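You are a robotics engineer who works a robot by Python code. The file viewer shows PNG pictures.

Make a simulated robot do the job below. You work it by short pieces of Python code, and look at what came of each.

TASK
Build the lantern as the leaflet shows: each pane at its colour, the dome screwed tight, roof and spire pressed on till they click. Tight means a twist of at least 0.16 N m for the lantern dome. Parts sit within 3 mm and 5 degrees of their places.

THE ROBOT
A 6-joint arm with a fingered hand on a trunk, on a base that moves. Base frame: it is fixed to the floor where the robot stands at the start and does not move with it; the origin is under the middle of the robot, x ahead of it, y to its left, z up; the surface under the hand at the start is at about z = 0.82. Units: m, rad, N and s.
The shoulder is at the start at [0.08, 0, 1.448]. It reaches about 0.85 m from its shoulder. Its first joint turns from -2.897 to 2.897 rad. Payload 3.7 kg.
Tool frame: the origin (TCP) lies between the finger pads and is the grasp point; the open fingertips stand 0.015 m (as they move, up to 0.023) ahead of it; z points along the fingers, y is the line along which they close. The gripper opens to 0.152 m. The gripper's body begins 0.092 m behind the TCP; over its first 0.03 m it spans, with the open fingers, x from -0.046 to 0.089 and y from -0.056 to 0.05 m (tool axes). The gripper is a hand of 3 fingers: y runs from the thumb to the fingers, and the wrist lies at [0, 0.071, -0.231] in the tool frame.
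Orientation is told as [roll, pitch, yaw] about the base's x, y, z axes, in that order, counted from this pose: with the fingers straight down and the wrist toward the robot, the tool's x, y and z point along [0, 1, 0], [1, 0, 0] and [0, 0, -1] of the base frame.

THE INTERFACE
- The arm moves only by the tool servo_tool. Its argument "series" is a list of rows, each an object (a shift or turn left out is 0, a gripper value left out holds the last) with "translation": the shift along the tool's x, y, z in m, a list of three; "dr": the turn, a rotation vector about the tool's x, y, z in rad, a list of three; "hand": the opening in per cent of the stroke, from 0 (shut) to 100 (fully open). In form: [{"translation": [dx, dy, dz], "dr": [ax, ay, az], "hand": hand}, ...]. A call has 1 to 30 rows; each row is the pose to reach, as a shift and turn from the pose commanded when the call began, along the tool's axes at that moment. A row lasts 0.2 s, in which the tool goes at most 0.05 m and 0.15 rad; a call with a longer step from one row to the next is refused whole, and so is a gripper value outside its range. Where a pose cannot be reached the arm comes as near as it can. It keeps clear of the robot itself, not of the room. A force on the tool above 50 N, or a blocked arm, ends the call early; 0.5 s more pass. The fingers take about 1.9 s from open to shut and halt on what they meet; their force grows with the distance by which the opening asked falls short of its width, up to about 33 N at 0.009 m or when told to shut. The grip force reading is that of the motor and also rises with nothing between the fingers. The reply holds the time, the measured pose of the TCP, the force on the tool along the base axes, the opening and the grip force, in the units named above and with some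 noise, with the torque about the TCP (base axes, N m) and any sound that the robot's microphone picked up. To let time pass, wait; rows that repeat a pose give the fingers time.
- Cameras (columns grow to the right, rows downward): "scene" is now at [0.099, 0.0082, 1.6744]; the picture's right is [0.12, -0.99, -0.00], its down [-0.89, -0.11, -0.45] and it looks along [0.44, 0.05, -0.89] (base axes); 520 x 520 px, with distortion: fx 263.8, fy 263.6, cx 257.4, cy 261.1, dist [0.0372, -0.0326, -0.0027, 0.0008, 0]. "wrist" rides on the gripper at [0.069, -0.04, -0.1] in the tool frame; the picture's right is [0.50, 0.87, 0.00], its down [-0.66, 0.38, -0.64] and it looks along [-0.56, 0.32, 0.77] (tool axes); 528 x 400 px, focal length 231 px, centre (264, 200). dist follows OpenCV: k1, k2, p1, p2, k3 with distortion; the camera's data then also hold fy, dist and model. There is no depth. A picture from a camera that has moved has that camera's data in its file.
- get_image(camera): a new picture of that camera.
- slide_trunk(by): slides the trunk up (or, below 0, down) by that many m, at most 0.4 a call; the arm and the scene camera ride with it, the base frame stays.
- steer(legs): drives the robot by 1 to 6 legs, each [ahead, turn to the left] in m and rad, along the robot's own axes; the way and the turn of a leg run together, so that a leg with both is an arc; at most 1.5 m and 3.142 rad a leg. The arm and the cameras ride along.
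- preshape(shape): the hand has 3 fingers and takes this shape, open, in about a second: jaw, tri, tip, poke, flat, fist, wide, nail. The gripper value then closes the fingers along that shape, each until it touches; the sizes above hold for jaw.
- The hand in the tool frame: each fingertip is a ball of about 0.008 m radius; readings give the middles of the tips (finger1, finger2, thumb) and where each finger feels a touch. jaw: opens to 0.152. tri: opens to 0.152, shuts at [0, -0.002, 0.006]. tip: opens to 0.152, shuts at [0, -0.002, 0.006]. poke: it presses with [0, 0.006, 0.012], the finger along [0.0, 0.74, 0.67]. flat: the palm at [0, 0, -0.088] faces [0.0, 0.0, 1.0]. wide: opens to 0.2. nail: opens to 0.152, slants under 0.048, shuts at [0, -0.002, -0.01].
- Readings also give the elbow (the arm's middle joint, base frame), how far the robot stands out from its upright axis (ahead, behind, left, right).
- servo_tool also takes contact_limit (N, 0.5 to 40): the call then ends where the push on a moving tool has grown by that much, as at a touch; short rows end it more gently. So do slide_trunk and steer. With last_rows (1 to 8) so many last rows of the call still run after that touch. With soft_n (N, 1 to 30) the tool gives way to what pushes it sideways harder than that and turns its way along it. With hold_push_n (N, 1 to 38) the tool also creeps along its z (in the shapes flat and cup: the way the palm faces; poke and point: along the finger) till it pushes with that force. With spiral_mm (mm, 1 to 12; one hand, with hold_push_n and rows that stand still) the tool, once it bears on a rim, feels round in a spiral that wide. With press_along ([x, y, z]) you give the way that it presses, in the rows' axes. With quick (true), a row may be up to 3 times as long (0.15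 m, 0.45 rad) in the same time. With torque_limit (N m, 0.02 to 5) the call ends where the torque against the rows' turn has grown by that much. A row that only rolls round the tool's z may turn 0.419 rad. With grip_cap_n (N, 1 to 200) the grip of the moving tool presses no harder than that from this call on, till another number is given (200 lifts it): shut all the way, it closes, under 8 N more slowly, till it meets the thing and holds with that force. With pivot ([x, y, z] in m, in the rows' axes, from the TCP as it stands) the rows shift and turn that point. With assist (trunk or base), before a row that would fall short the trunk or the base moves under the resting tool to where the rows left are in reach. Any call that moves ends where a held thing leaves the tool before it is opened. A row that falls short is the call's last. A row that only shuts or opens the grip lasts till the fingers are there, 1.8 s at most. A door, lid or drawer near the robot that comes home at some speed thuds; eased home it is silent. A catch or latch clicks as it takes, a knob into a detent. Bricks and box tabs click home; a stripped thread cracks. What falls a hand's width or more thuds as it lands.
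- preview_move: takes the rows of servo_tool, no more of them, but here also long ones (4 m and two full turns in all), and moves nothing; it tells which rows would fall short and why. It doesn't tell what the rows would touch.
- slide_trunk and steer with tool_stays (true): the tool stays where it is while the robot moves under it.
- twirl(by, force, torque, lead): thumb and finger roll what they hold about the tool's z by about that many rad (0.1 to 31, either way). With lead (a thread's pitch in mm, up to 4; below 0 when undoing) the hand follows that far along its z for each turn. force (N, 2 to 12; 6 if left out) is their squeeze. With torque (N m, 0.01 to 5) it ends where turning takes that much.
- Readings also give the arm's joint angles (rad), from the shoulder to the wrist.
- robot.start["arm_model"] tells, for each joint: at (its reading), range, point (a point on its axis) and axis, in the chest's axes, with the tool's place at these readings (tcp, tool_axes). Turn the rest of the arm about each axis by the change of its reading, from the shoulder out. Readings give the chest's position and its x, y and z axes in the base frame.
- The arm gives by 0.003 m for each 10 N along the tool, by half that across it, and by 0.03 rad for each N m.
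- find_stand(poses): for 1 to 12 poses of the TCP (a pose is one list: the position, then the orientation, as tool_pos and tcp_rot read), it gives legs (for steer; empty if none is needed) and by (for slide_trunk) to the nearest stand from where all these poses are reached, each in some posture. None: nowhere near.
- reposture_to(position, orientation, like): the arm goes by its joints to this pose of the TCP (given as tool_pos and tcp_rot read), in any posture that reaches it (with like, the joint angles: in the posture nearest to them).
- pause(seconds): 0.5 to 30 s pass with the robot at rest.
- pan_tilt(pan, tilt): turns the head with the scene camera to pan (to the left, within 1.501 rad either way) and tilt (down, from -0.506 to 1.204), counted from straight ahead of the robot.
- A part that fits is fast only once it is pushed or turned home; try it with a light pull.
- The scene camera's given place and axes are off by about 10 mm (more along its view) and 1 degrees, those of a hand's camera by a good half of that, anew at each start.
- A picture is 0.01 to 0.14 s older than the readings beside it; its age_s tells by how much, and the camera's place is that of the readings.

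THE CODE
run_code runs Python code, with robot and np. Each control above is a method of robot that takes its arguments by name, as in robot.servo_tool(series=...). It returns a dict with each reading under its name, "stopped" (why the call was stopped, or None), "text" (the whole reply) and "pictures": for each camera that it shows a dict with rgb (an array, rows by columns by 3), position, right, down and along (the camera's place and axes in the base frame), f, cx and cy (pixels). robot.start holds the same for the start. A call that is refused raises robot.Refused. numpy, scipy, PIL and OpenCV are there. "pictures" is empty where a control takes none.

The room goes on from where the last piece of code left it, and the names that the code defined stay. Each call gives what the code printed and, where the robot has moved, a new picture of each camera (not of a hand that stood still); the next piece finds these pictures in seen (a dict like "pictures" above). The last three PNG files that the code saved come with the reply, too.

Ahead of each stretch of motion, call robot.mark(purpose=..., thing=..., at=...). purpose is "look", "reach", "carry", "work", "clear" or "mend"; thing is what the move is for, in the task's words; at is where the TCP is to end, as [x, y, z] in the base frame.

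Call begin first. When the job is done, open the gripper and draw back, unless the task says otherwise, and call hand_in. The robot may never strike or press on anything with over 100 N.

Request:
begin()

```text
The code runs in /workdir/runs/start0.
t: 0.0
tool_pos: [0.4901, -0.2036, 0.9225]
tcp_rot: [0.0, 0.001, -0.001]
ft_force: [1.0, -0.3, 1.0]
wrist_torque: [0.01, -0.01, 0.02]
gripper_width: 0.1518
grip_force: 0.0
shape: jaw
fingertips: [[0.0732, 0.0418, 0.0059], [-0.0724, 0.0422, 0.006], [0.0005, -0.0837, 0.006]]
joint angles: [0.4, 0.819, 0.0, 0.55, -0.281, -2.011, -0.435]
elbow: [0.3321, -0.1057, 1.2425]
trunk travel left (down, up): [-0.809, 0.031]
robot x, y, heading: [-0.0028, 0.0009, -0.006]
stands out: [0.621, 0.268, 0.304, 0.304]
chest position: [0.0004, 0.0009, 1.4489]
chest axes: [[1.0, 0.0, 0.0], [0.0, 1.0, 0.0001], [0.0, -0.0001, 1.0]]
head pan, tilt: [0.12, 1.107]
at 0 s; pictures: scene, wrist
```

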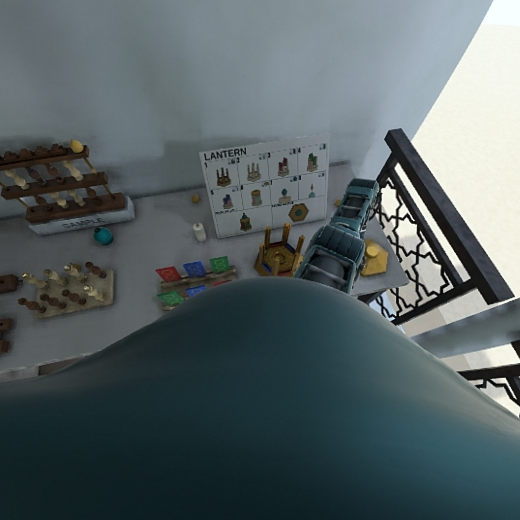

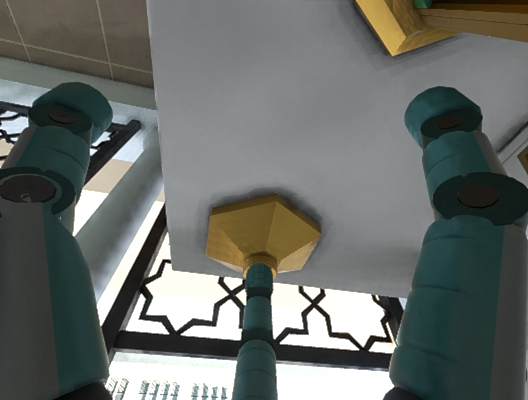

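```python
from PIL import Image
import cv2, json
print(robot.start.keys())
print(robot.start['text'])
print(robot.start['arm_model'])
for k,p in robot.start['pictures'].items():
    print(k,{a:b for a,b in p.items() if a!='rgb'})
def crop(rgb,box,s,name):
    im=Image.fromarray(rgb).crop(box)
    im=im.resize((int(im.width*s),int(im.height*s)),Image.BICUBIC)
    im.save(name)
sc=robot.start['pictures']['scene']['rgb']
crop(sc,(190,125,345,245),7,'a.png')
crop(sc,(140,180,420,320),4,'b.png')
```

```text
dict_keys(['stopped', 'text', 't', 'tool_pos', 'tcp_rot', 'ft_force', 'wrist_torque', 'gripper_width', 'grip_force', 'shape', 'fingertips', 'joint angles', 'elbow', 'trunk travel left (down, up)', 'robot x, y, heading', 'stands out', 'chest position', 'chest axes', 'head pan, tilt', 'pictures', 'arm_model'])
t: 0.0
tool_pos: [0.4901, -0.2036, 0.9225]
tcp_rot: [0.0, 0.001, -0.001]
ft_force: [1.0, -0.3, 1.0]
wrist_torque: [0.01, -0.01, 0.02]
gripper_width: 0.1518
grip_force: 0.0
shape: jaw
fingertips: [[0.0732, 0.0418, 0.0059], [-0.0724, 0.0422, 0.006], [0.0005, -0.0837, 0.006]]
joint angles: [0.4, 0.819, 0.0, 0.55, -0.281, -2.011, -0.435]
elbow: [0.3321, -0.1057, 1.2425]
trunk travel left (down, up): [-0.809, 0.031]
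robot x, y, heading: [-0.0028, 0.0009, -0.006]
stands out: [0.621, 0.268, 0.304, 0.304]
chest position: [0.0004, 0.0009, 1.4489]
chest axes: [[1.0, 0.0, 0.0], [0.0, 1.0, 0.0001], [0.0, -0.0001, 1.0]]
head pan, tilt: [0.12, 1.107]
{'at': [0.40038, 0.81838, 0.0, 0.54943, -0.28047, -2.0101, -0.43546], 'range': [[-2.86234, 2.86234], [-1.15192, 2.16421], [0.0, 0.0], [0.03491, 2.56563], [-2.86234, 2.86234], [-2.00713, 0.95993], [-3.00197, 3.00197]], 'point': [[0.0799, 0.0001, 0.0983], [0.0799, 0.0001, 0.0001], [0.1488, -0.029, -0.0699], [0.3315, -0.1064, -0.2076], [0.4005, -0.1356, -0.2588], [0.561, -0.2035, -0.2947], [0.516, -0.2035, -0.3483]], 'axis': [[0.0, -0.0001, -1.0], [-0.3897, -0.9209, 0.0001], [0.0, 0.0, 0.0], [-0.3897, -0.9209, 0.0001], [0.902, -0.3817, -0.2016], [-0.3231, -0.9067, 0.2712], [-0.6428, -0.0001, -0.7661]], 'slides': [False, False, False, False, False, False, False], 'tcp': [0.4903, -0.2035, -0.5253], 'tool_axes': [[0.0, 1.0, -0.0002], [1.0, 0.0, 0.0], [0.0, -0.0002, -1.0]]}
scene {'position': array([0.099 , 0.0082, 1.6744]), 'right': array([ 1.205e-01, -9.927e-01, -1.000e-04]), 'down': array([-0.8875, -0.1077, -0.4481]), 'along': array([ 0.4448,  0.0541, -0.894 ]), 'f': 263.8, 'cx': 257.4, 'cy': 261.1, 'fy': 263.6, 'dist': array([ 0.0372, -0.0326, -0.0027,  0.0008,  0.    ]), 'model': 'radial', 'age_s': 0.079}
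wrist {'position': array([ 0.4509, -0.1342,  1.0221]), 'right': array([ 8.668e-01,  4.986e-01, -2.000e-04]), 'down': array([ 0.3818, -0.6634,  0.6436]), 'along': array([ 0.3207, -0.5579, -0.7654]), 'f': 231.3, 'cx': 264.0, 'cy': 200.0, 'age_s': 0.065}
at 0 s; pictures: a.png, b.png
```

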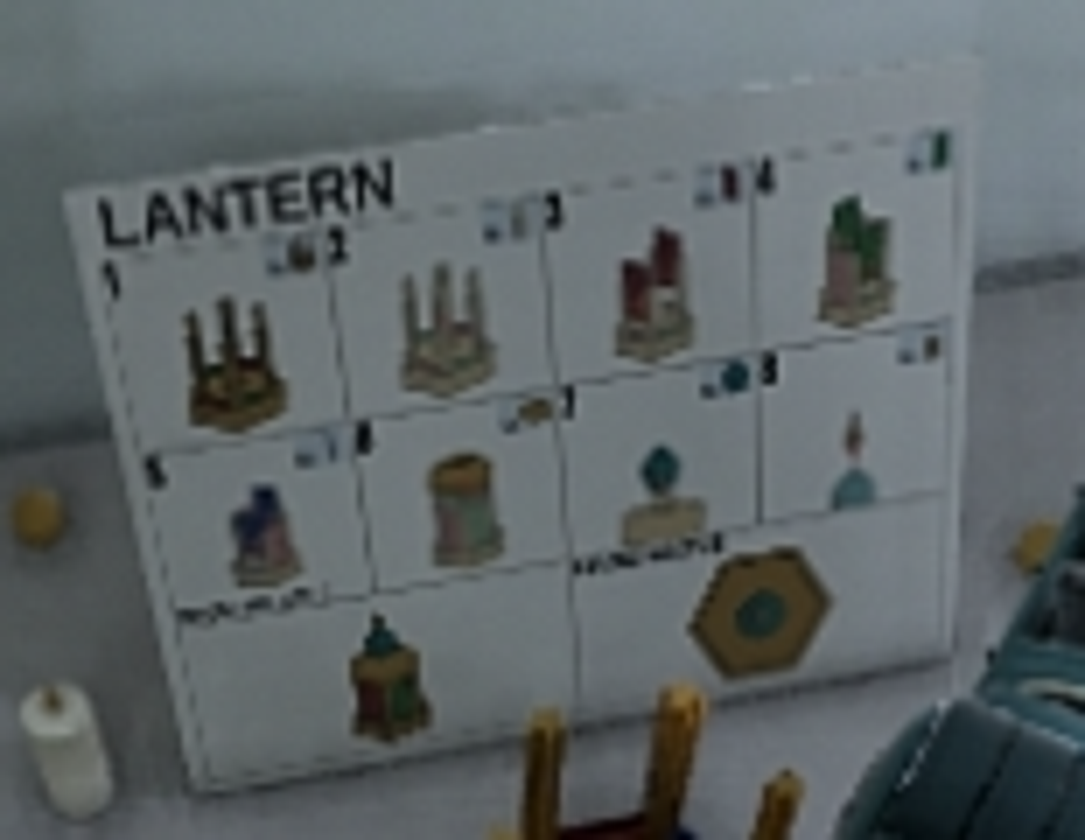

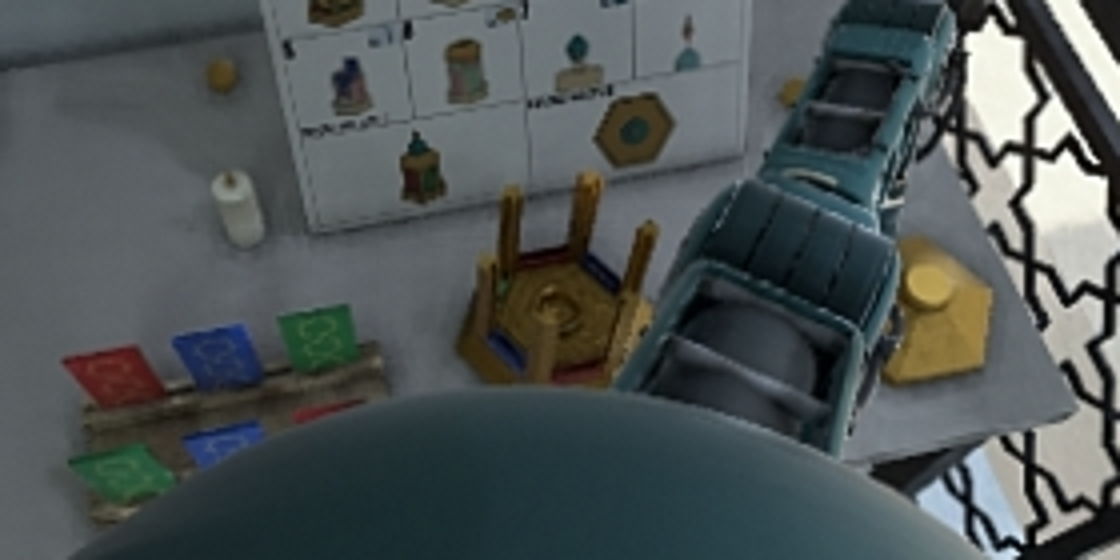

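```python
from scipy.spatial.transform import Rotation as Rot
def grab(cam,n=8):
    ps=[robot.get_image(camera=cam) for _ in range(n)]
    ps=[p['pictures'][cam] for p in ps]
    q=dict(ps[-1]); q['rgb']=np.clip(np.mean([p['rgb'].astype(float) for p in ps],0),0,255).astype(np.uint8)
    return q
def Kof(p):
    return np.array([[p['f'],0,p['cx']],[0,p.get('fy',p['f']),p['cy']],[0,0,1.]]), np.array(p.get('dist',np.zeros(5)),float)
def Rof(p): return np.array([p['right'],p['down'],p['along']],float)
def ray(p,u,v):
    K,d=Kof(p)
    x=cv2.undistortPoints(np.array([[[u,v]]],float),K,d)[0,0]
    r=Rof(p).T@np.array([x[0],x[1],1.]); return r/np.linalg.norm(r)
def onz(p,u,v,z):
    r=ray(p,u,v); o=np.array(p['position']); return o+r*(z-o[2])/r[2]
def proj(p,X):
    K,d=Kof(p); X=np.atleast_2d(np.array(X,float))
    Xc=(X-np.array(p['position']))@Rof(p).T
    return cv2.projectPoints(Xc,np.zeros(3),np.zeros(3),K,d)[0][:,0]
def tri(obs):
    A=np.zeros((3,3));b=np.zeros(3)
    for p,u,v in obs:
        r=ray(p,u,v);M=np.eye(3)-np.outer(r,r);A+=M;b+=M@np.array(p['position'])
    X=np.linalg.solve(A,b)
    return X,[np.round(proj(p,X)[0]-[u,v],1) for p,u,v in obs]
from PIL import ImageDraw
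def zoom(p,box,s,name,gamma=1.0,grid=10,pts=None,lines=None):
    rgb=p['rgb'] if isinstance(p,dict) else p
    a=(255*(rgb/255.)**gamma).astype(np.uint8)
    im=Image.fromarray(a).crop(box); im=im.resize((int(im.width*s),int(im.height*s)),Image.BICUBIC)
    d=ImageDraw.Draw(im)
    T=lambda u,v:((u-box[0]+.5)*s,(v-box[1]+.5)*s)
    if grid:
        for u in range(-(-box[0]//grid)*grid,box[2],grid):
            x=T(u,0)[0]; d.line([(x,0),(x,8)],fill=(255,255,0)); d.text((x+2,8),str(u),fill=(255,255,0))
        for v in range(-(-box[1]//grid)*grid,box[3],grid):
            y=T(0,v)[1]; d.line([(0,y),(8,y)],fill=(255,255,0)); d.text((10,y-5),str(v),fill=(255,255,0))
    if pts is not None:
        for u,v in pts:
            x,y=T(u,v); d.ellipse([x-2,y-2,x+2,y+2],fill=(255,0,255))
    if lines is not None:
        for L in lines:
            d.line([T(u,v) for u,v in L],fill=(255,0,255))
    im.save(name)
S0=grab('scene',12); W0=grab('wrist',6)
print(S0['position'],W0['position'])
zoom(S0,(0,120,160,360),5,'a.png',0.7)
zoom(S0,(140,180,420,320),5,'b.png',0.7)
zoom(S0,(190,125,345,245),8,'c.png',0.7)
for n,(u,v,z) in dict(dome=(103,236,.84),yel=(195,199,.83),candle=(201,239,.82),base=(279,258,.84),roof=(373,258,.84),yel2=(338,203,.83),leafL=(217,238,.82),leafR=(326,219,.82),rackL=(162,287,.83),rackR=(236,272,.83),corner=(409,283,.82)).items(): print(n,onz(S0,u,v,z).round(3))
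```

```text
[0.099  0.0082 1.6744] [ 0.4509 -0.1342  1.0221]
dome [0.547 0.635 0.84 ]
yel [0.767 0.343 0.83 ]
candle [0.591 0.282 0.82 ]
base [ 0.536 -0.016  0.84 ]
roof [ 0.575 -0.345  0.84 ]
yel2 [ 0.815 -0.229  0.83 ]
leafL [0.603 0.223 0.82 ]
leafR [ 0.74  -0.185  0.82 ]
rackL [0.382 0.37  0.83 ]
rackR [0.468 0.129 0.83 ]
corner [ 0.502 -0.469  0.82 ]
at 0 s; pictures: a.png, b.png, c.png
```

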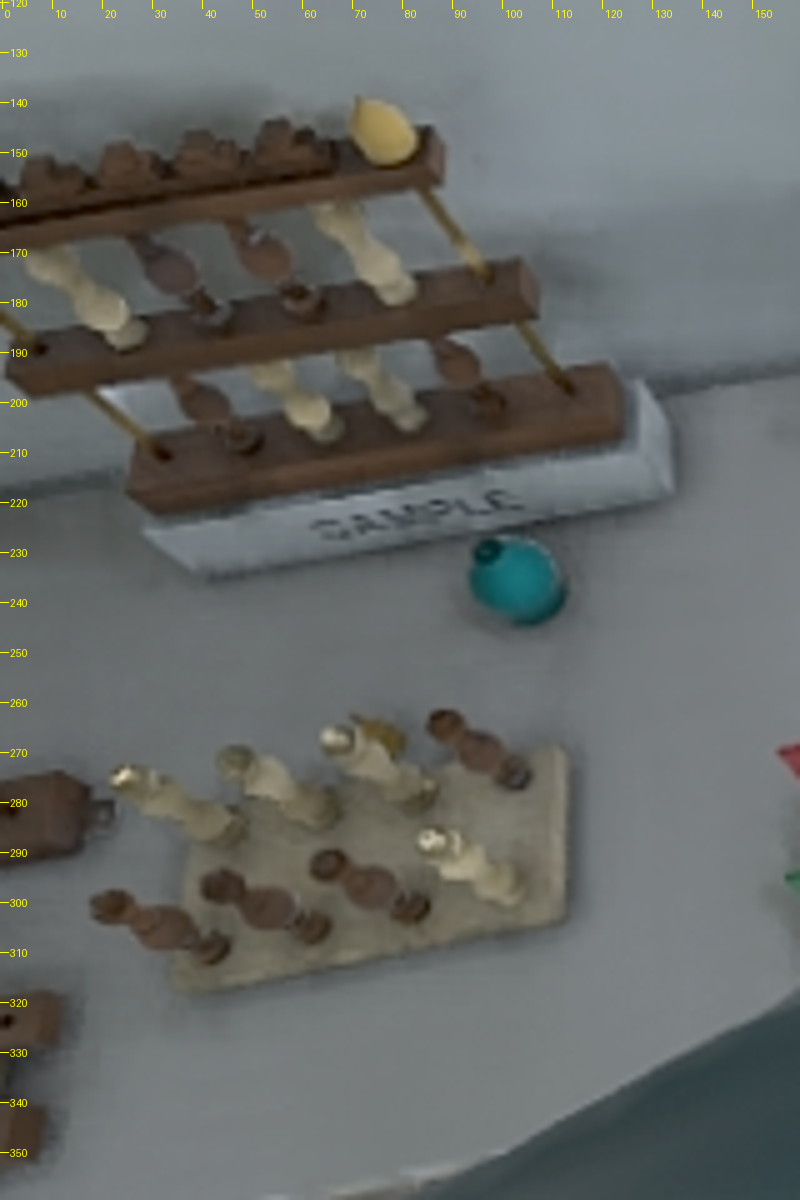

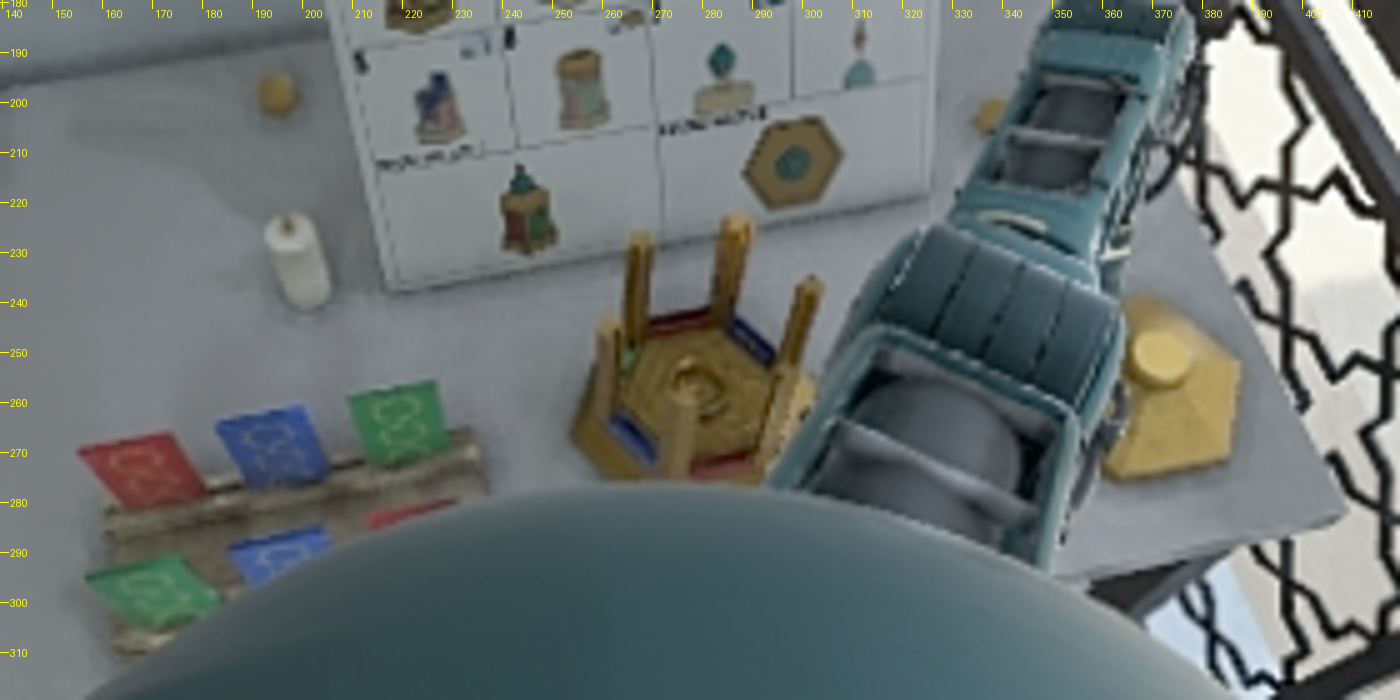

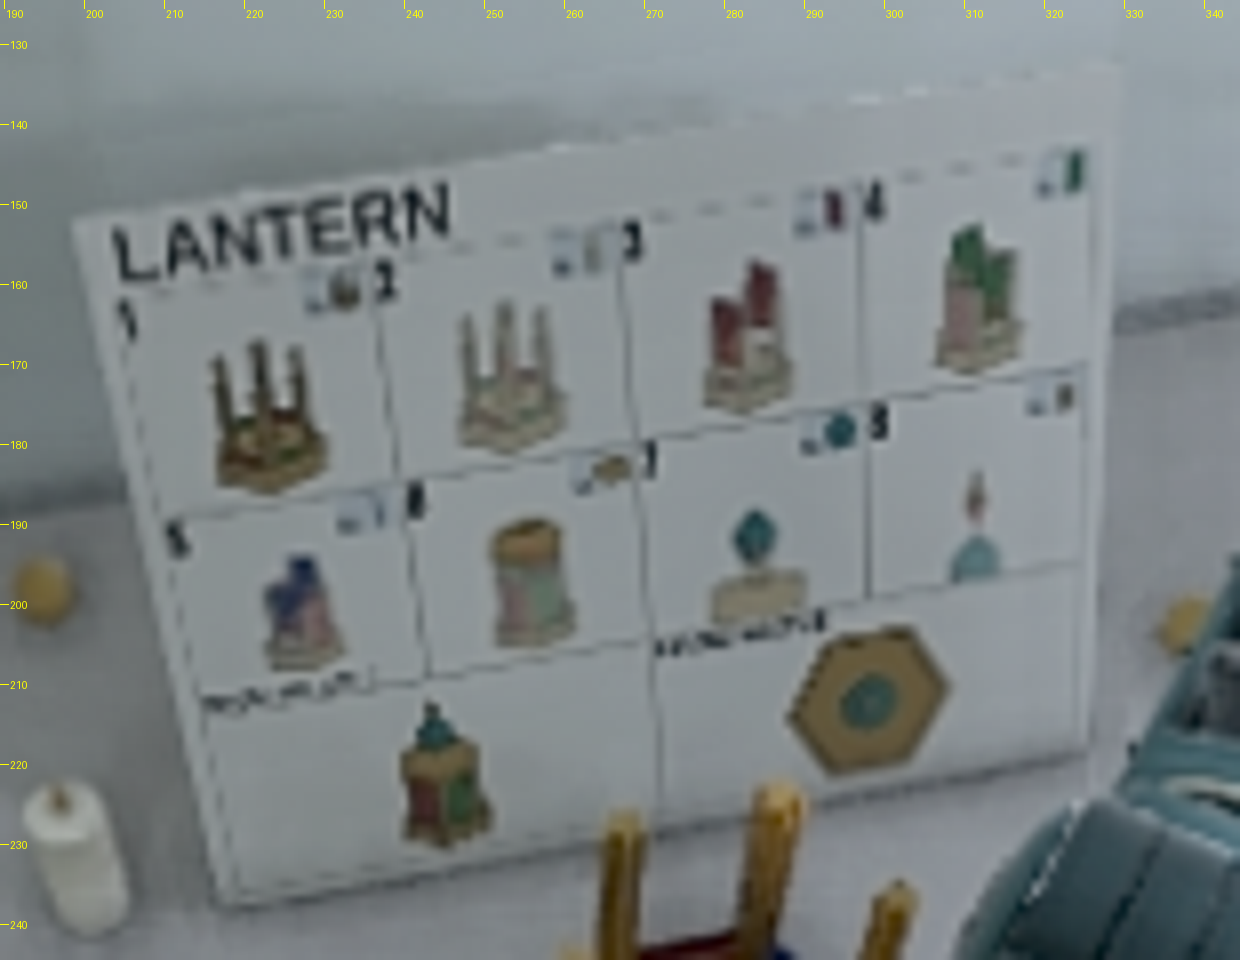

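```python
from scipy.optimize import least_squares
AM=robot.start['arm_model']
Q0=np.array(AM['at']);PT=np.array(AM['point']);AX=np.array(AM['axis']);RG=np.array(AM['range'])
R0=np.array([[0,1,0],[1,0,0],[0,0,-1.]]).T
def rpy2R(r): return Rot.from_euler('xyz',r).as_matrix()@R0
def R2rpy(R): return Rot.from_matrix(R@R0.T).as_euler('xyz')
def fk(q):
    R=np.eye(3);t=np.zeros(3);pts=[]
    for i in range(7):
        pts.append(R@PT[i]+t)
        if i==2: continue
        a=AX[i]/np.linalg.norm(AX[i]); Ri=Rot.from_rotvec(a*(q[i]-Q0[i])).as_matrix()
        t=R@(PT[i]-Ri@PT[i])+t; R=R@Ri
    return R@np.array(AM['tcp'])+t, R@np.array(AM['tool_axes']).T, np.array(pts)
idx=[0,1,3,4,5,6]
def ik(p,R,q0,chest,head=0.):
    Rc=Rot.from_euler('z',head).as_matrix()
    pc=Rc.T@(np.array(p)-chest); Rr=Rc.T@R
    def f(x):
        q=np.zeros(7);q[idx]=x
        a,b,_=fk(q)
        return np.r_[a-pc,0.3*Rot.from_matrix(b@Rr.T).as_rotvec()]
    x0=np.clip(np.array(q0)[idx],RG[idx,0]+1e-3,RG[idx,1]-1e-3)
    s=least_squares(f,x0,bounds=(RG[idx,0],RG[idx,1]))
    q=np.zeros(7);q[idx]=s.x
    return q,np.linalg.norm(s.fun),fk(q)[2]@Rc.T+chest
np.set_printoptions(suppress=True,precision=4,linewidth=160)
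print(np.linalg.norm(PT[3]-PT[1]),np.linalg.norm(PT[5]-PT[3]))
for cz in (1.449,1.35,1.25,1.15):
    print('chest',cz)
    for p in ([0.53,-0.02,1.08],[0.53,-0.02,0.92],[0.40,0.25,0.92],[0.59,0.28,0.87]):
        out=[]
        for sg in (1,-1):
            q=Q0.copy();ok=[]
            for yaw in range(0,sg*271,sg*30):
                q,e,pts=ik(p,rpy2R([0,0,np.radians(yaw)]),q,np.array([0,0,cz]))
                ok.append((yaw if e<2e-3 else 'x'))
            out.append(ok)
        print(p,out)
```

```text
0.3431968822702211 0.2639792984307671
chest 1.449
[0.53, -0.02, 1.08] [['x', 'x', 'x', 'x', 'x', 'x', 'x', 'x', 'x', 'x'], ['x', 'x', 'x', 'x', 'x', 'x', 'x', 'x', 'x', 'x']]
[0.53, -0.02, 0.92] [['x', 'x', 60, 90, 120, 150, 'x', 'x', 'x', 'x'], ['x', 'x', -60, -90, -120, -150, 'x', 'x', 'x', 'x']]
[0.4, 0.25, 0.92] [['x', 'x', 'x', 'x', 120, 150, 180, 210, 'x', 'x'], ['x', -30, -60, -90, -120, 'x', 'x', 'x', 'x', 'x']]
[0.59, 0.28, 0.87] [['x', 'x', 'x', 'x', 'x', 'x', 'x', 'x', 'x', 'x'], ['x', 'x', 'x', 'x', 'x', 'x', 'x', 'x', 'x', 'x']]
chest 1.35
[0.53, -0.02, 1.08] [['x', 'x', 'x', 'x', 'x', 'x', 'x', 'x', 'x', 'x'], ['x', 'x', 'x', 'x', 'x', 'x', 'x', 'x', 'x', 'x']]
[0.53, -0.02, 0.92] [['x', 'x', 'x', 'x', 'x', 'x', 'x', 'x', 'x', 'x'], ['x', 'x', 'x', 'x', 'x', 'x', 'x', 'x', 'x', 'x']]
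[0.4, 0.25, 0.92] [['x', 'x', 'x', 'x', 'x', 'x', 'x', 'x', 'x', 'x'], ['x', 'x', 'x', 'x', 'x', 'x', 'x', 'x', 'x', 'x']]
[0.59, 0.28, 0.87] [['x', 'x', 'x', 'x', 'x', 150, 'x', 'x', 'x', 'x'], ['x', 'x', 'x', -90, 'x', 'x', 'x', 'x', 'x', 'x']]
chest 1.25
[0.53, -0.02, 1.08] [['x', 'x', 'x', 'x', 'x', 'x', 'x', 'x', 'x', 'x'], ['x', 'x', 'x', 'x', 'x', 'x', 'x', 'x', 'x', 'x']]
[0.53, -0.02, 0.92] [['x', 'x', 'x', 'x', 'x', 'x', 'x', 'x', 'x', 'x'], ['x', 'x', 'x', 'x', 'x', 'x', 'x', 'x', 'x', 'x']]
[0.4, 0.25, 0.92] [['x', 'x', 'x', 'x', 'x', 'x', 'x', 'x', 'x', 'x'], ['x', 'x', 'x', 'x', 'x', 'x', 'x', 'x', 'x', 'x']]
[0.59, 0.28, 0.87] [['x', 'x', 'x', 'x', 120, 'x', 'x', 'x', 'x', 'x'], ['x', 'x', -60, 'x', 'x', 'x', 'x', 'x', 'x', 'x']]
chest 1.15
[0.53, -0.02, 1.08] [['x', 'x', 'x', 'x', 'x', 'x', 'x', 'x', 'x', 'x'], ['x', 'x', 'x', 'x', 'x', 'x', 'x', 'x', 'x', 'x']]
[0.53, -0.02, 0.92] [['x', 'x', 'x', 'x', 'x', 'x', 'x', 'x', 'x', 'x'], ['x', 'x', 'x', 'x', 'x', 'x', 'x', 'x', 'x', 'x']]
[0.4, 0.25, 0.92] [['x', 'x', 'x', 'x', 'x', 'x', 'x', 'x', 'x', 'x'], ['x', 'x', 'x', 'x', 'x', 'x', 'x', 'x', 'x', 'x']]
[0.59, 0.28, 0.87] [['x', 'x', 'x', 'x', 'x', 'x', 'x', 'x', 'x', 'x'], ['x', 'x', 'x', 'x', 'x', 'x', 'x', 'x', 'x', 'x']]
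at 0 s; pictures: none, as the robot has not moved
```

```python
Z=np.zeros(7)
def fk_full(q):
    R=np.eye(3);t=np.zeros(3);pts=[];axs=[]
    for i in range(7):
        pts.append(R@PT[i]+t); axs.append(R@AX[i])
        if i==2: continue
        a=AX[i]/np.linalg.norm(AX[i]); Ri=Rot.from_rotvec(a*(q[i]-Q0[i])).as_matrix()
        t=R@(PT[i]-Ri@PT[i])+t; R=R@Ri
    return R@np.array(AM['tcp'])+t, R@np.array(AM['tool_axes']).T, np.array(pts),np.array(axs)
p_,Rz0,pz,az=fk_full(Z); print(p_,Rz0,pz,az,sep='\n')
WT=Rz0.T@(pz[5]-p_); print(WT)
```

```text
[ 0.1739  0.     -0.825 ]
[[ 0.0001  0.7661  0.6427]
 [ 1.      0.     -0.0002]
 [-0.0002  0.6427 -0.7661]]
[[ 0.0799  0.0001  0.0983]
 [ 0.0799  0.0001  0.0001]
 [ 0.0799  0.0001 -0.1023]
 [ 0.115   0.0001 -0.3413]
 [ 0.0799  0.0001 -0.425 ]
 [ 0.0799  0.0001 -0.6029]
 [ 0.0799  0.     -0.6729]]
[[ 0.     -0.0001 -1.    ]
 [ 0.0001 -1.      0.0001]
 [ 0.      0.      0.    ]
 [ 0.0001 -1.      0.0001]
 [-0.     -0.0001 -1.    ]
 [ 0.     -1.      0.0001]
 [-0.0001 -0.0001 -1.0001]]
[-0.      0.0707 -0.2306]
at 0 s; pictures: none, as the robot has not moved
```

```python
def Rz(a): return Rot.from_euler('z',a).as_matrix()
def Ry(a): return Rot.from_euler('y',a).as_matrix()
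U=np.array([0.0351,-0.3414]);F=np.array([-0.0351,-0.2616])
LU,LF=np.linalg.norm(U),np.linalg.norm(F)
aU=np.arctan2(U[0],-U[1]);aF=np.arctan2(F[0],-F[1])
wrap=lambda a:(a+np.pi)%(2*np.pi)-np.pi
def ika(p,R,chest,head=0.):
    Rc=Rz(head); pc=Rc.T@(np.array(p,float)-np.array(chest,float)); Rr=Rc.T@R
    W=pc+Rr@WT-np.array([0.0799,0,0])
    q1=-np.arctan2(W[1],W[0]); r=np.hypot(W[0],W[1]); D=np.hypot(r,W[2])
    c=(D*D-LU*LU-LF*LF)/(2*LU*LF)
    if abs(c)>1: return []
    e=np.arccos(c); q4=e+aU-aF
    q2=np.arctan2(r,-W[2])-np.arctan2(LF*np.sin(e),LU+LF*np.cos(e))-aU
    R3=Rz(-q1)@Ry(-q2-q4)
    M=R3.T@Rr@Rz0.T   # = Rz(-q5)Ry(-q6)Rz(-q7)
    a,b,c=Rot.from_matrix(M).as_euler('ZYZ')
    out=[]
    for (x,y,z) in ((a,b,c),(a+np.pi,-b,c+np.pi)):
        q=np.array([q1,q2,0,q4,wrap(-x),-y,wrap(-z)])
        m=np.min(np.minimum(q-RG[:,0],RG[:,1]-q)[idx])
        out.append((q,m))
    return out
print(ika([0.4901,-0.2036,0.9225],rpy2R([0,0,0]),[0,0,1.4489]))
def yawmap(p,chest,head=0,rp=(0,0)):
    s=''
    for yaw in range(-180,180,10):
        so=ika(p,rpy2R([rp[0],rp[1],np.radians(yaw)]),chest,head)
        ch='.'
        if so:
            A=so[0][1]>0.02;B=so[1][1]>0.02
            ch='#' if A and B else 'A' if A else 'B' if B else '-'
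        s+=ch
    return s
print(' '*22+'-180     -90      0        90')
for cz in (1.479,1.40,1.3,1.2,1.1):
    print('chest',cz)
    for p in ([0.53,-0.02,1.08],[0.53,-0.02,0.92],[0.40,0.25,0.92],[0.59,0.28,0.87],[0.575,-0.345,0.87]):
        print(f'{str(p):22s}'+yawmap(p,[0,0,cz]))
```

```text
[(array([ 0.4006,  0.8203,  0.    ,  0.5414, -0.2796, -2.0042, -0.4338]), np.float64(0.002886531412999549)), (array([0.4006, 0.8203, 0.    , 0.5414, 2.862 , 2.0042, 2.7078]), np.float64(-1.0443134685870006))]
                      -180     -90      0        90
chest 1.479
[0.53, -0.02, 1.08]   -AAAAAAA--------------------AAAAAAA-
[0.53, -0.02, 0.92]   -AAAAAAAAAAAAAA.......AAAAAAAAAAAAAA
[0.4, 0.25, 0.92]     AAAA-AAAAAAAAAAAA-----------AAAAAAAA
[0.59, 0.28, 0.87]    ....................................
[0.575, -0.345, 0.87] ....................................
chest 1.4
[0.53, -0.02, 1.08]   --AAAA-------------------------AAAA-
[0.53, -0.02, 0.92]   -AAAAAAAAAA---------------AAAAAAAAA-
[0.4, 0.25, 0.92]     AAA--AAAAAAAAA-----------------AAAAA
[0.59, 0.28, 0.87]    ##A-A##.............................
[0.575, -0.345, 0.87] ....................................
chest 1.3
[0.53, -0.02, 1.08]   ------------------------------------
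[0.53, -0.02, 0.92]   -AAAAAAA---------------------AAAAAA-
[0.4, 0.25, 0.92]     AAA--AAAAAA-----------------------AA
[0.59, 0.28, 0.87]    AAA-AAAAAAA....................AAAAA
[0.575, -0.345, 0.87] AAA........................AAAAA--AA
chest 1.2
[0.53, -0.02, 1.08]   ------------------------------------
[0.53, -0.02, 0.92]   --AA-----------------------------AA-
[0.4, 0.25, 0.92]     ------------------------------------
[0.59, 0.28, 0.87]    AA--AAAAAAAAA................AAAAAAA
[0.575, -0.345, 0.87] AAAAA....................AAAAAAA--AA
chest 1.1
[0.53, -0.02, 1.08]   ------------------------------------
[0.53, -0.02, 0.92]   ------------------------------------
[0.4, 0.25, 0.92]     ------------------------------------
[0.59, 0.28, 0.87]    AA---AAAAAAAA-...............-AAAAAA
[0.575, -0.345, 0.87] AAAAAA..................AAAAAAAA--AA
at 0 s; pictures: none, as the robot has not moved
```

```python
A=onz(S0,216.5,238.5,.82);B=onz(S0,326,218.5,.82);o=S0['position']
d=(B-A)/np.linalg.norm(B-A); print(np.linalg.norm(B-A),np.degrees(np.arctan2(d[0],-d[1])))
for P,(u,v) in ((A,(198.5,152)),(B,(329.5,133))):
    r=ray(S0,u,v); t=((P-o)@d)/(r@d); print(P,o+t*r)
def height(p,b,t,z0):
    P=onz(p,*b,z0); r=ray(p,*t); o=np.array(p['position'])
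    s=((P-o)[:2]@r[:2])/(r[:2]@r[:2]); return P,o+s*r
print('post',height(S0,(284,243),(287,224.5),.84))
print('post',height(S0,(266,246),(267.5,227),.84))
print('post',height(S0,(296.5,253),(301.5,236),.84))
print('candle',height(S0,(201,237),(197,226),.82))
print('pane',height(S0,(228,270),(226.5,255.5),.83),height(S0,(215,272.5),(209,258.5),.83))
for uv in ((409,283),(375,215),(350,295),(330,163),(140,196),(0,218),(100,349),(20,368)): print(uv,onz(S0,*uv,.82))
zoom(S0,(300,100,520,400),4,'a.png',0.7,grid=20)
zoom(W0,(0,0,528,400),2.5,'b.png',0.8,grid=20)
```

```text
0.4333372124776179 19.071234580794112
[0.6003 0.2249 0.82  ] [0.8073 0.2965 1.0309]
[ 0.7419 -0.1846  0.82  ] [ 0.889  -0.1338  1.0803]
post (array([ 0.5994, -0.029 ,  0.84  ]), array([ 0.5995, -0.0281,  0.9579]))
post (array([0.579, 0.035, 0.84 ]), array([0.5791, 0.0338, 0.9627]))
post (array([ 0.5633, -0.0767,  0.84  ]), array([ 0.5632, -0.0774,  0.9547]))
candle (array([0.5997, 0.2844, 0.82  ]), array([0.5997, 0.2844, 0.8934]))
pane (array([0.4718, 0.1578, 0.83  ]), array([0.474 , 0.1522, 0.9366])) (array([0.4568, 0.2014, 0.83  ]), array([0.4553, 0.2041, 0.9396]))
(409, 283) [ 0.5022 -0.4687  0.82  ]
(375, 215) [ 0.7806 -0.3747  0.82  ]
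(350, 295) [ 0.4338 -0.2671  0.82  ]
(330, 163) [ 1.042  -0.1991  0.82  ]
(140, 196) [0.7616 0.5734 0.82  ]
(0, 218) [0.5872 1.085  0.82  ]
(100, 349) [0.1634 0.5052 0.82  ]
(20, 368) [0.079  0.7248 0.82  ]
at 0 s; pictures: a.png, b.png
```

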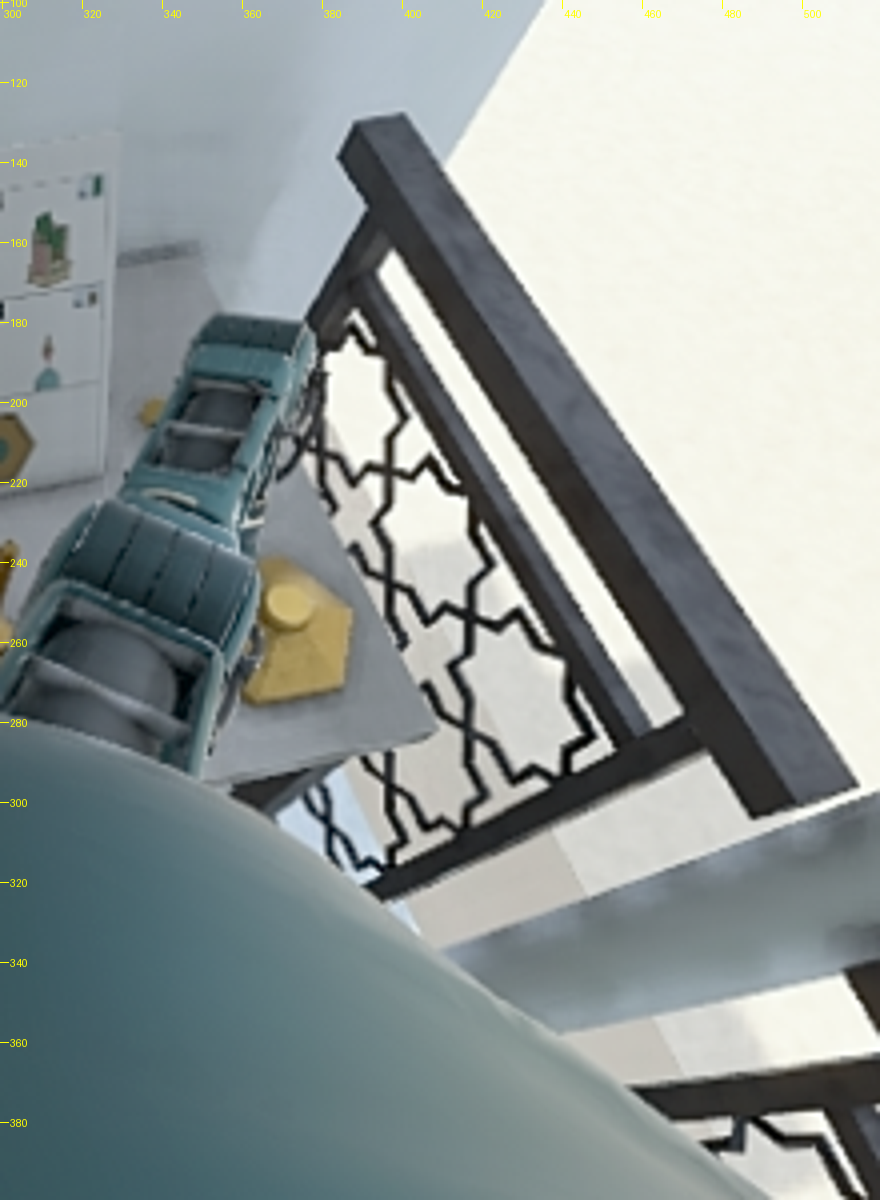

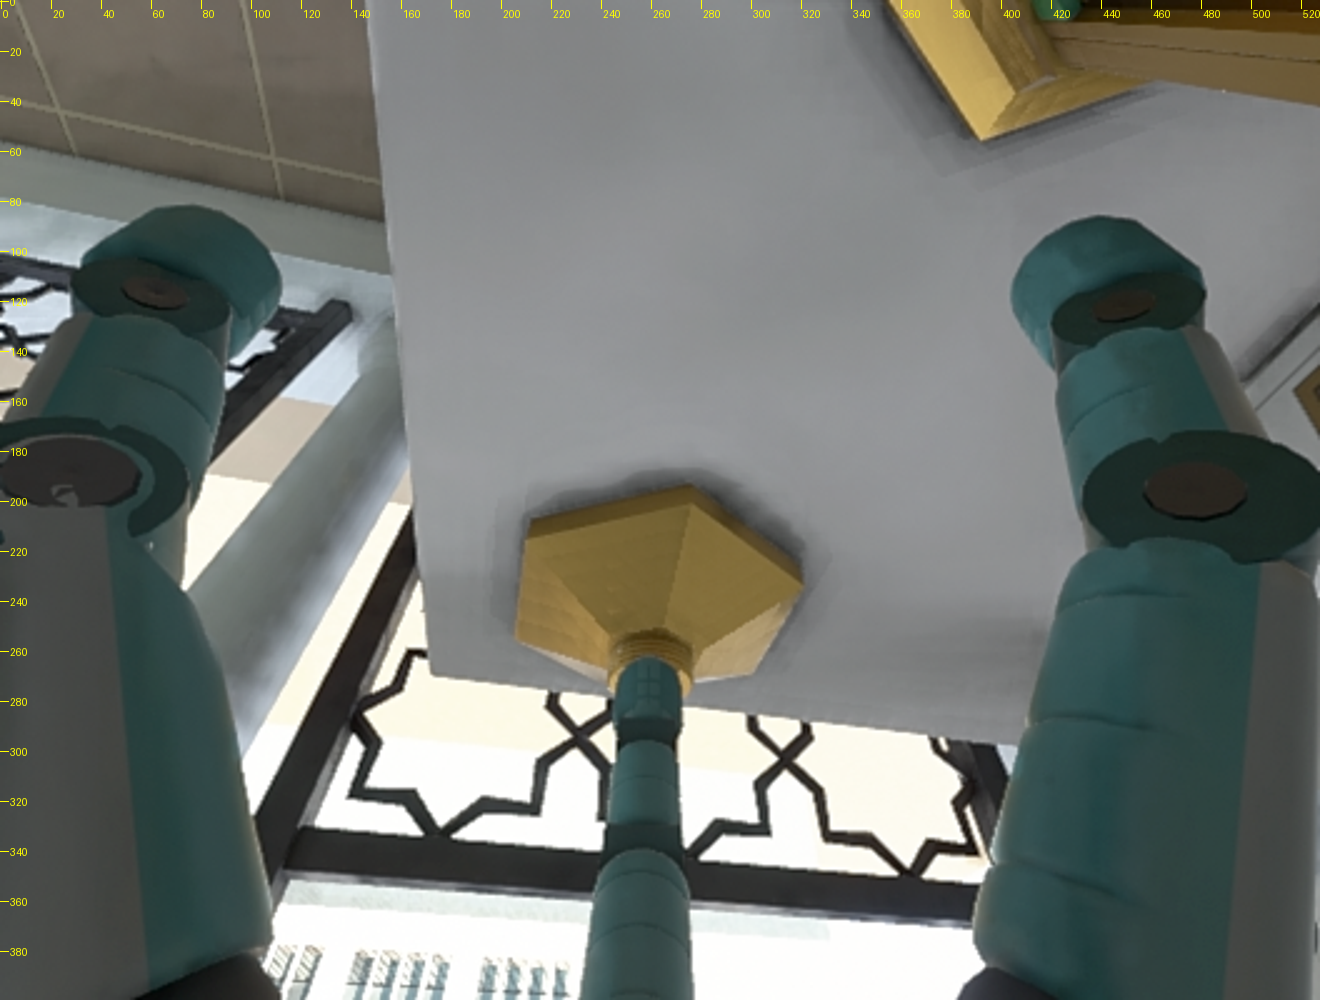

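```python
from scipy.spatial.transform import Slerp
from scipy.interpolate import PchipInterpolator
rad=np.radians;deg=np.degrees
class St: pass
G=St(); G.p=np.array([0.4903,-0.2035,0.9228]); G.R=rpy2R([0,0,0]); G.h=100.; G.last=robot.start; G.yaw=0.
def pose(yaw,tilt=0.,az=0.):
    # fingers down at this yaw (deg); then fingers leaned by tilt (deg) toward azimuth az (deg)
    ax=np.array([np.sin(rad(az)),-np.cos(rad(az)),0.])
    return Rot.from_rotvec(ax*rad(tilt)).as_matrix()@rpy2R([0,0,rad(yaw)])
def vec2R(v): return Rot.from_rotvec([rad(v[2]),-rad(v[1]),0]).as_matrix()@rpy2R([0,0,rad(v[0])])
def R2vec(R,yaw_near):
    z=R[:,2]; t=np.arccos(np.clip(-z[2],-1,1)); n=np.hypot(z[0],z[1])
    lx,ly=(deg(t)*z[:2]/n) if n>1e-9 else (0.,0.)
    Rr=Rot.from_rotvec([rad(ly),-rad(lx),0]).as_matrix().T@R
    y=deg(np.arctan2(Rr[1,1],Rr[0,1])); y=yaw_near+(y-yaw_near+180)%360-180
    return np.array([y,lx,ly])
def plan(wps,vl=0.04,vr=0.14,ease=True,start=None):
    # wps: (pos, yaw or (yaw,leanx,leany), hand)
    s0=start if start is not None else np.r_[G.p,R2vec(G.R,G.yaw),G.h]
    X=[s0]
    for p,o,h in wps:
        o=np.r_[o,0,0] if np.isscalar(o) else np.array(o,float)
        X.append(np.r_[p,o,X[-1][6] if h is None else h])
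    X=np.array(X,float)
    seg=[max(np.linalg.norm(b[:3]-a[:3])/vl,rad(np.linalg.norm(b[3:6]-a[3:6]))/vr,abs(b[6]-a[6])/12,1e-3) for a,b in zip(X[:-1],X[1:])]
    T=np.r_[0,np.cumsum(seg)]; f=PchipInterpolator(T,X)
    tt=np.linspace(0,T[-1],600); Y=f(tt); dY=np.diff(Y,axis=0)
    c=np.r_[0,np.cumsum(np.maximum.reduce([np.linalg.norm(dY[:,:3],axis=1)/vl,rad(np.linalg.norm(dY[:,3:6],axis=1))/vr,np.abs(dY[:,6])/12])+1e-9)]
    n=int(np.ceil(c[-1]-1e-6))
    w=np.ones(max(n,1))
    if ease and n>=2: w=np.r_[0.5,np.ones(n-1),0.5] 
    if ease and n>=4: w=np.r_[0.5,np.ones(n-1),0.55,0.25]
    u=np.cumsum(w)/w.sum()*c[-1]
    return f(np.interp(u,c,tt))
def rows_of(Y,p0=None,R0_=None):
    p0=G.p if p0 is None else p0; R0_=G.R if R0_ is None else R0_
    return [dict(translation=(R0_.T@(y[:3]-p0)).tolist(),dr=Rot.from_matrix(R0_.T@vec2R(y[3:6])).as_rotvec().tolist(),hand=float(np.clip(y[6],0,100))) for y in Y]
def chest(): 
    r=G.last; ax=np.array(r['chest axes']); return np.array(r['chest position']),np.arctan2(ax[0][1],ax[0][0])
def check(Y,ch=None,hd=None,show=True):
    c,h=chest(); c=c if ch is None else np.array(ch); h=h if hd is None else hd
    ms=[]
    for y in Y:
        so=ika(y[:3],vec2R(y[3:6]),c,h)
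        if show: print(y.round(3),(so[0][0].round(2),round(so[0][1],2)) if so else 'OUT')
        ms.append(so[0][1] if so else -9)
    return min(ms)
def brief(r):
    for k in r:
        if k in ('text','pictures','chest axes','stands out','head pan, tilt','elbow','shape','arm_model'): continue
        print(k,':',r[k],end=' | ')
    print()
def sync(r=None):
    r=G.last if r is None else r
    G.p=np.array(r['tool_pos'],float); G.R=rpy2R(r['tcp_rot']); G.yaw=R2vec(G.R,G.yaw)[0]
def run(Y,quiet=False,**kw):
    for i in range(0,len(Y),30):
        y=Y[i:i+30]; r=robot.servo_tool(series=rows_of(y),**kw); G.last=r
        G.p=y[-1,:3].copy(); G.R=vec2R(y[-1,3:6]); G.h=y[-1,6]; G.yaw=y[-1,3]
        if r['stopped'] or 'hold_push_n' in kw or 'soft_n' in kw:
            sync(r); print(r['text']); 
            if r['stopped']: return r
    if not quiet: brief(r); print('err mm',((np.array(r['tool_pos'])-G.p)*1000).round(1))
    return r
Y=plan([([0.485,-0.19,0.985],(40,14,-4),100),([0.475,-0.13,1.025],(80,8,0),100),([0.475,-0.075,1.03],(105,0,0),100)])
print(check(Y))
print(robot.preview_move(series=rows_of(Y))['text'])
```

```text
[  0.49   -0.203   0.929   3.245   1.974  -0.649 100.   ] (array([ 0.4 ,  0.73,  0.  ,  0.76, -0.32, -2.07, -0.52]), np.float64(-0.07))
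[  0.489  -0.202   0.941   9.914   5.664  -1.791 100.   ] (array([ 0.38,  0.62,  0.  ,  1.02, -0.4 , -2.12, -0.67]), np.float64(-0.11))
[  0.489  -0.201   0.952  16.847   8.896  -2.713 100.   ] (array([ 0.37,  0.55,  0.  ,  1.21, -0.47, -2.12, -0.81]), np.float64(-0.12))
[  0.488  -0.198   0.963  24.065  11.501  -3.401 100.   ] (array([ 0.35,  0.49,  0.  ,  1.35, -0.53, -2.1 , -0.94]), np.float64(-0.1))
[  0.486  -0.194   0.974  31.547  13.274  -3.834 100.   ] (array([ 0.33,  0.44,  0.  ,  1.47, -0.59, -2.07, -1.07]), np.float64(-0.07))
[  0.485  -0.19    0.984  39.212  13.993  -3.999 100.   ] (array([ 0.31,  0.41,  0.  ,  1.55, -0.64, -2.04, -1.2 ]), np.float64(-0.03))
[  0.483  -0.184   0.994  46.902  13.723  -3.676 100.   ] (array([ 0.29,  0.39,  0.  ,  1.62, -0.68, -2.01, -1.33]), np.float64(-0.0))
[  0.481  -0.175   1.003  54.511  12.889  -2.792 100.   ] (array([ 0.27,  0.37,  0.  ,  1.69, -0.71, -1.99, -1.46]), np.float64(0.01))
[  0.478  -0.163   1.012  62.042  11.671  -1.694 100.   ] (array([ 0.24,  0.36,  0.  ,  1.74, -0.72, -1.98, -1.59]), np.float64(0.03))
[  0.476  -0.149   1.019  69.541  10.21   -0.684 100.   ] (array([ 0.21,  0.34,  0.  ,  1.79, -0.73, -1.96, -1.71]), np.float64(0.04))
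[  0.475  -0.135   1.024  77.057   8.625  -0.063 100.   ] (array([ 0.18,  0.33,  0.  ,  1.83, -0.73, -1.94, -1.82]), np.float64(0.06))
[  0.475  -0.121   1.026  84.571   6.919   0.    100.   ] (array([ 0.14,  0.32,  0.  ,  1.85, -0.73, -1.92, -1.92]), np.float64(0.09))
[  0.475  -0.106   1.028  91.963   4.738   0.    100.   ] (array([ 0.1 ,  0.32,  0.  ,  1.86, -0.73, -1.9 , -2.02]), np.float64(0.11))
[  0.475  -0.089   1.03   99.238   2.195   0.    100.   ] (array([ 0.05,  0.32,  0.  ,  1.87, -0.72, -1.88, -2.11]), np.float64(0.12))
[  0.475  -0.079   1.03  103.203   0.696   0.    100.   ] (array([ 0.03,  0.33,  0.  ,  1.86, -0.71, -1.88, -2.16]), np.float64(0.13))
[  0.475  -0.075   1.03  105.      0.      0.    100.   ] (array([ 0.02,  0.33,  0.  ,  1.86, -0.7 , -1.88, -2.18]), np.float64(0.13))
-0.11568399905479287
would fall short: row 1, 2, 3, 4, 5, 6, 7, 8, 9, 10, 11, 12, 13, 14, 15, 16 (row 1: joint 5 at its end (1 is at the shoulder); short by 0.006 m and 0.052 rad; another posture of the arm reaches the last pose; with assist the robot looks for a place from which the rows are in reach)
fingertips at the last pose, as now bent (base frame): [[0.394, -0.053, 1.024], [0.535, -0.016, 1.024], [0.497, -0.156, 1.024]]
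at 0 s; pictures: scene, wrist
```

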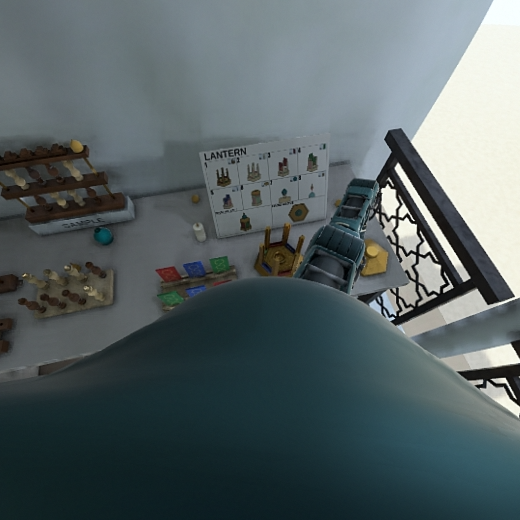

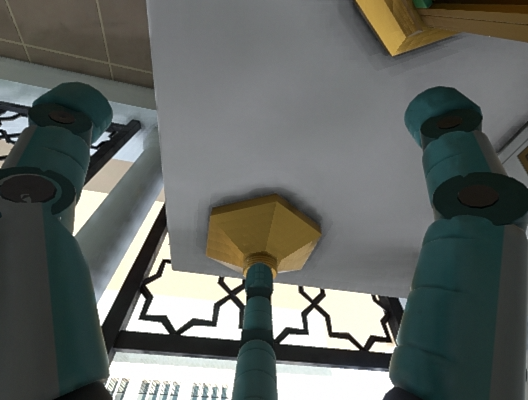

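```python
Y=plan([([0.512,-0.208,0.955],(22,7,-2),100),([0.515,-0.19,0.995],(50,10,-3),100),([0.495,-0.135,1.025],(80,5,0),100),([0.475,-0.075,1.03],(105,0,0),100)])
print(check(Y))
print(robot.preview_move(series=rows_of(Y))['text'])
```

```text
[  0.495  -0.205   0.928   3.46    1.423  -0.398 100.   ] (array([ 0.4 ,  0.78,  0.  ,  0.65, -0.32, -2.03, -0.51]), np.float64(-0.02))
[  0.504  -0.207   0.938  10.477   4.032  -1.13  100.   ] (array([ 0.38,  0.73,  0.  ,  0.81, -0.39, -2.04, -0.64]), np.float64(-0.04))
[  0.51   -0.208   0.949  17.676   6.124  -1.733 100.   ] (array([ 0.36,  0.68,  0.  ,  0.94, -0.46, -2.04, -0.77]), np.float64(-0.04))
[  0.513  -0.208   0.959  25.058   7.499  -2.161 100.   ] (array([ 0.35,  0.64,  0.  ,  1.06, -0.53, -2.04, -0.92]), np.float64(-0.03))
[  0.514  -0.205   0.971  32.488   8.619  -2.53  100.   ] (array([ 0.33,  0.6 ,  0.  ,  1.18, -0.59, -2.03, -1.05]), np.float64(-0.02))
[  0.515  -0.199   0.982  39.954   9.493  -2.826 100.   ] (array([ 0.31,  0.56,  0.  ,  1.29, -0.64, -2.01, -1.18]), np.float64(0.0))
[  0.515  -0.192   0.992  47.46    9.964  -2.987 100.   ] (array([ 0.28,  0.53,  0.  ,  1.38, -0.68, -1.98, -1.31]), np.float64(0.03))
[  0.514  -0.184   1.001  54.969   9.761  -2.782 100.   ] (array([ 0.26,  0.5 ,  0.  ,  1.46, -0.71, -1.95, -1.44]), np.float64(0.05))
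[  0.51   -0.172   1.01   62.362   8.704  -1.896 100.   ] (array([ 0.24,  0.48,  0.  ,  1.53, -0.73, -1.95, -1.57]), np.float64(0.06))
[  0.504  -0.157   1.018  69.652   7.187  -0.827 100.   ] (array([ 0.21,  0.45,  0.  ,  1.61, -0.74, -1.94, -1.7 ]), np.float64(0.06))
[  0.497  -0.141   1.024  76.965   5.591  -0.086 100.   ] (array([ 0.18,  0.43,  0.  ,  1.67, -0.74, -1.94, -1.82]), np.float64(0.07))
[  0.492  -0.126   1.026  84.356   4.191   0.    100.   ] (array([ 0.14,  0.4 ,  0.  ,  1.73, -0.74, -1.92, -1.92]), np.float64(0.09))
[  0.486  -0.109   1.028  91.741   2.755   0.    100.   ] (array([ 0.1 ,  0.37,  0.  ,  1.78, -0.73, -1.9 , -2.02]), np.float64(0.11))
[  0.48   -0.09    1.03   99.112   1.249   0.    100.   ] (array([ 0.06,  0.35,  0.  ,  1.83, -0.72, -1.88, -2.11]), np.float64(0.12))
[  0.477  -0.08    1.03  103.161   0.394   0.    100.   ] (array([ 0.03,  0.33,  0.  ,  1.85, -0.71, -1.88, -2.16]), np.float64(0.13))
[  0.475  -0.075   1.03  105.      0.      0.    100.   ] (array([ 0.02,  0.33,  0.  ,  1.86, -0.7 , -1.88, -2.18]), np.float64(0.13))
-0.03783669004358936
would fall short: row 2, 3, 4, 5, 6, 7, 8, 9, 10, 11, 12, 13, 14, 15, 16 (row 2: joint 5 at its end (1 is at the shoulder); short by 0.014 m and 0.14 rad; another posture of the arm reaches the last pose; with assist the robot looks for a place from which the rows are in reach)
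fingertips at the last pose, as now bent (base frame): [[0.394, -0.053, 1.024], [0.535, -0.016, 1.024], [0.497, -0.156, 1.024]]
at 0 s; pictures: scene, wrist
```

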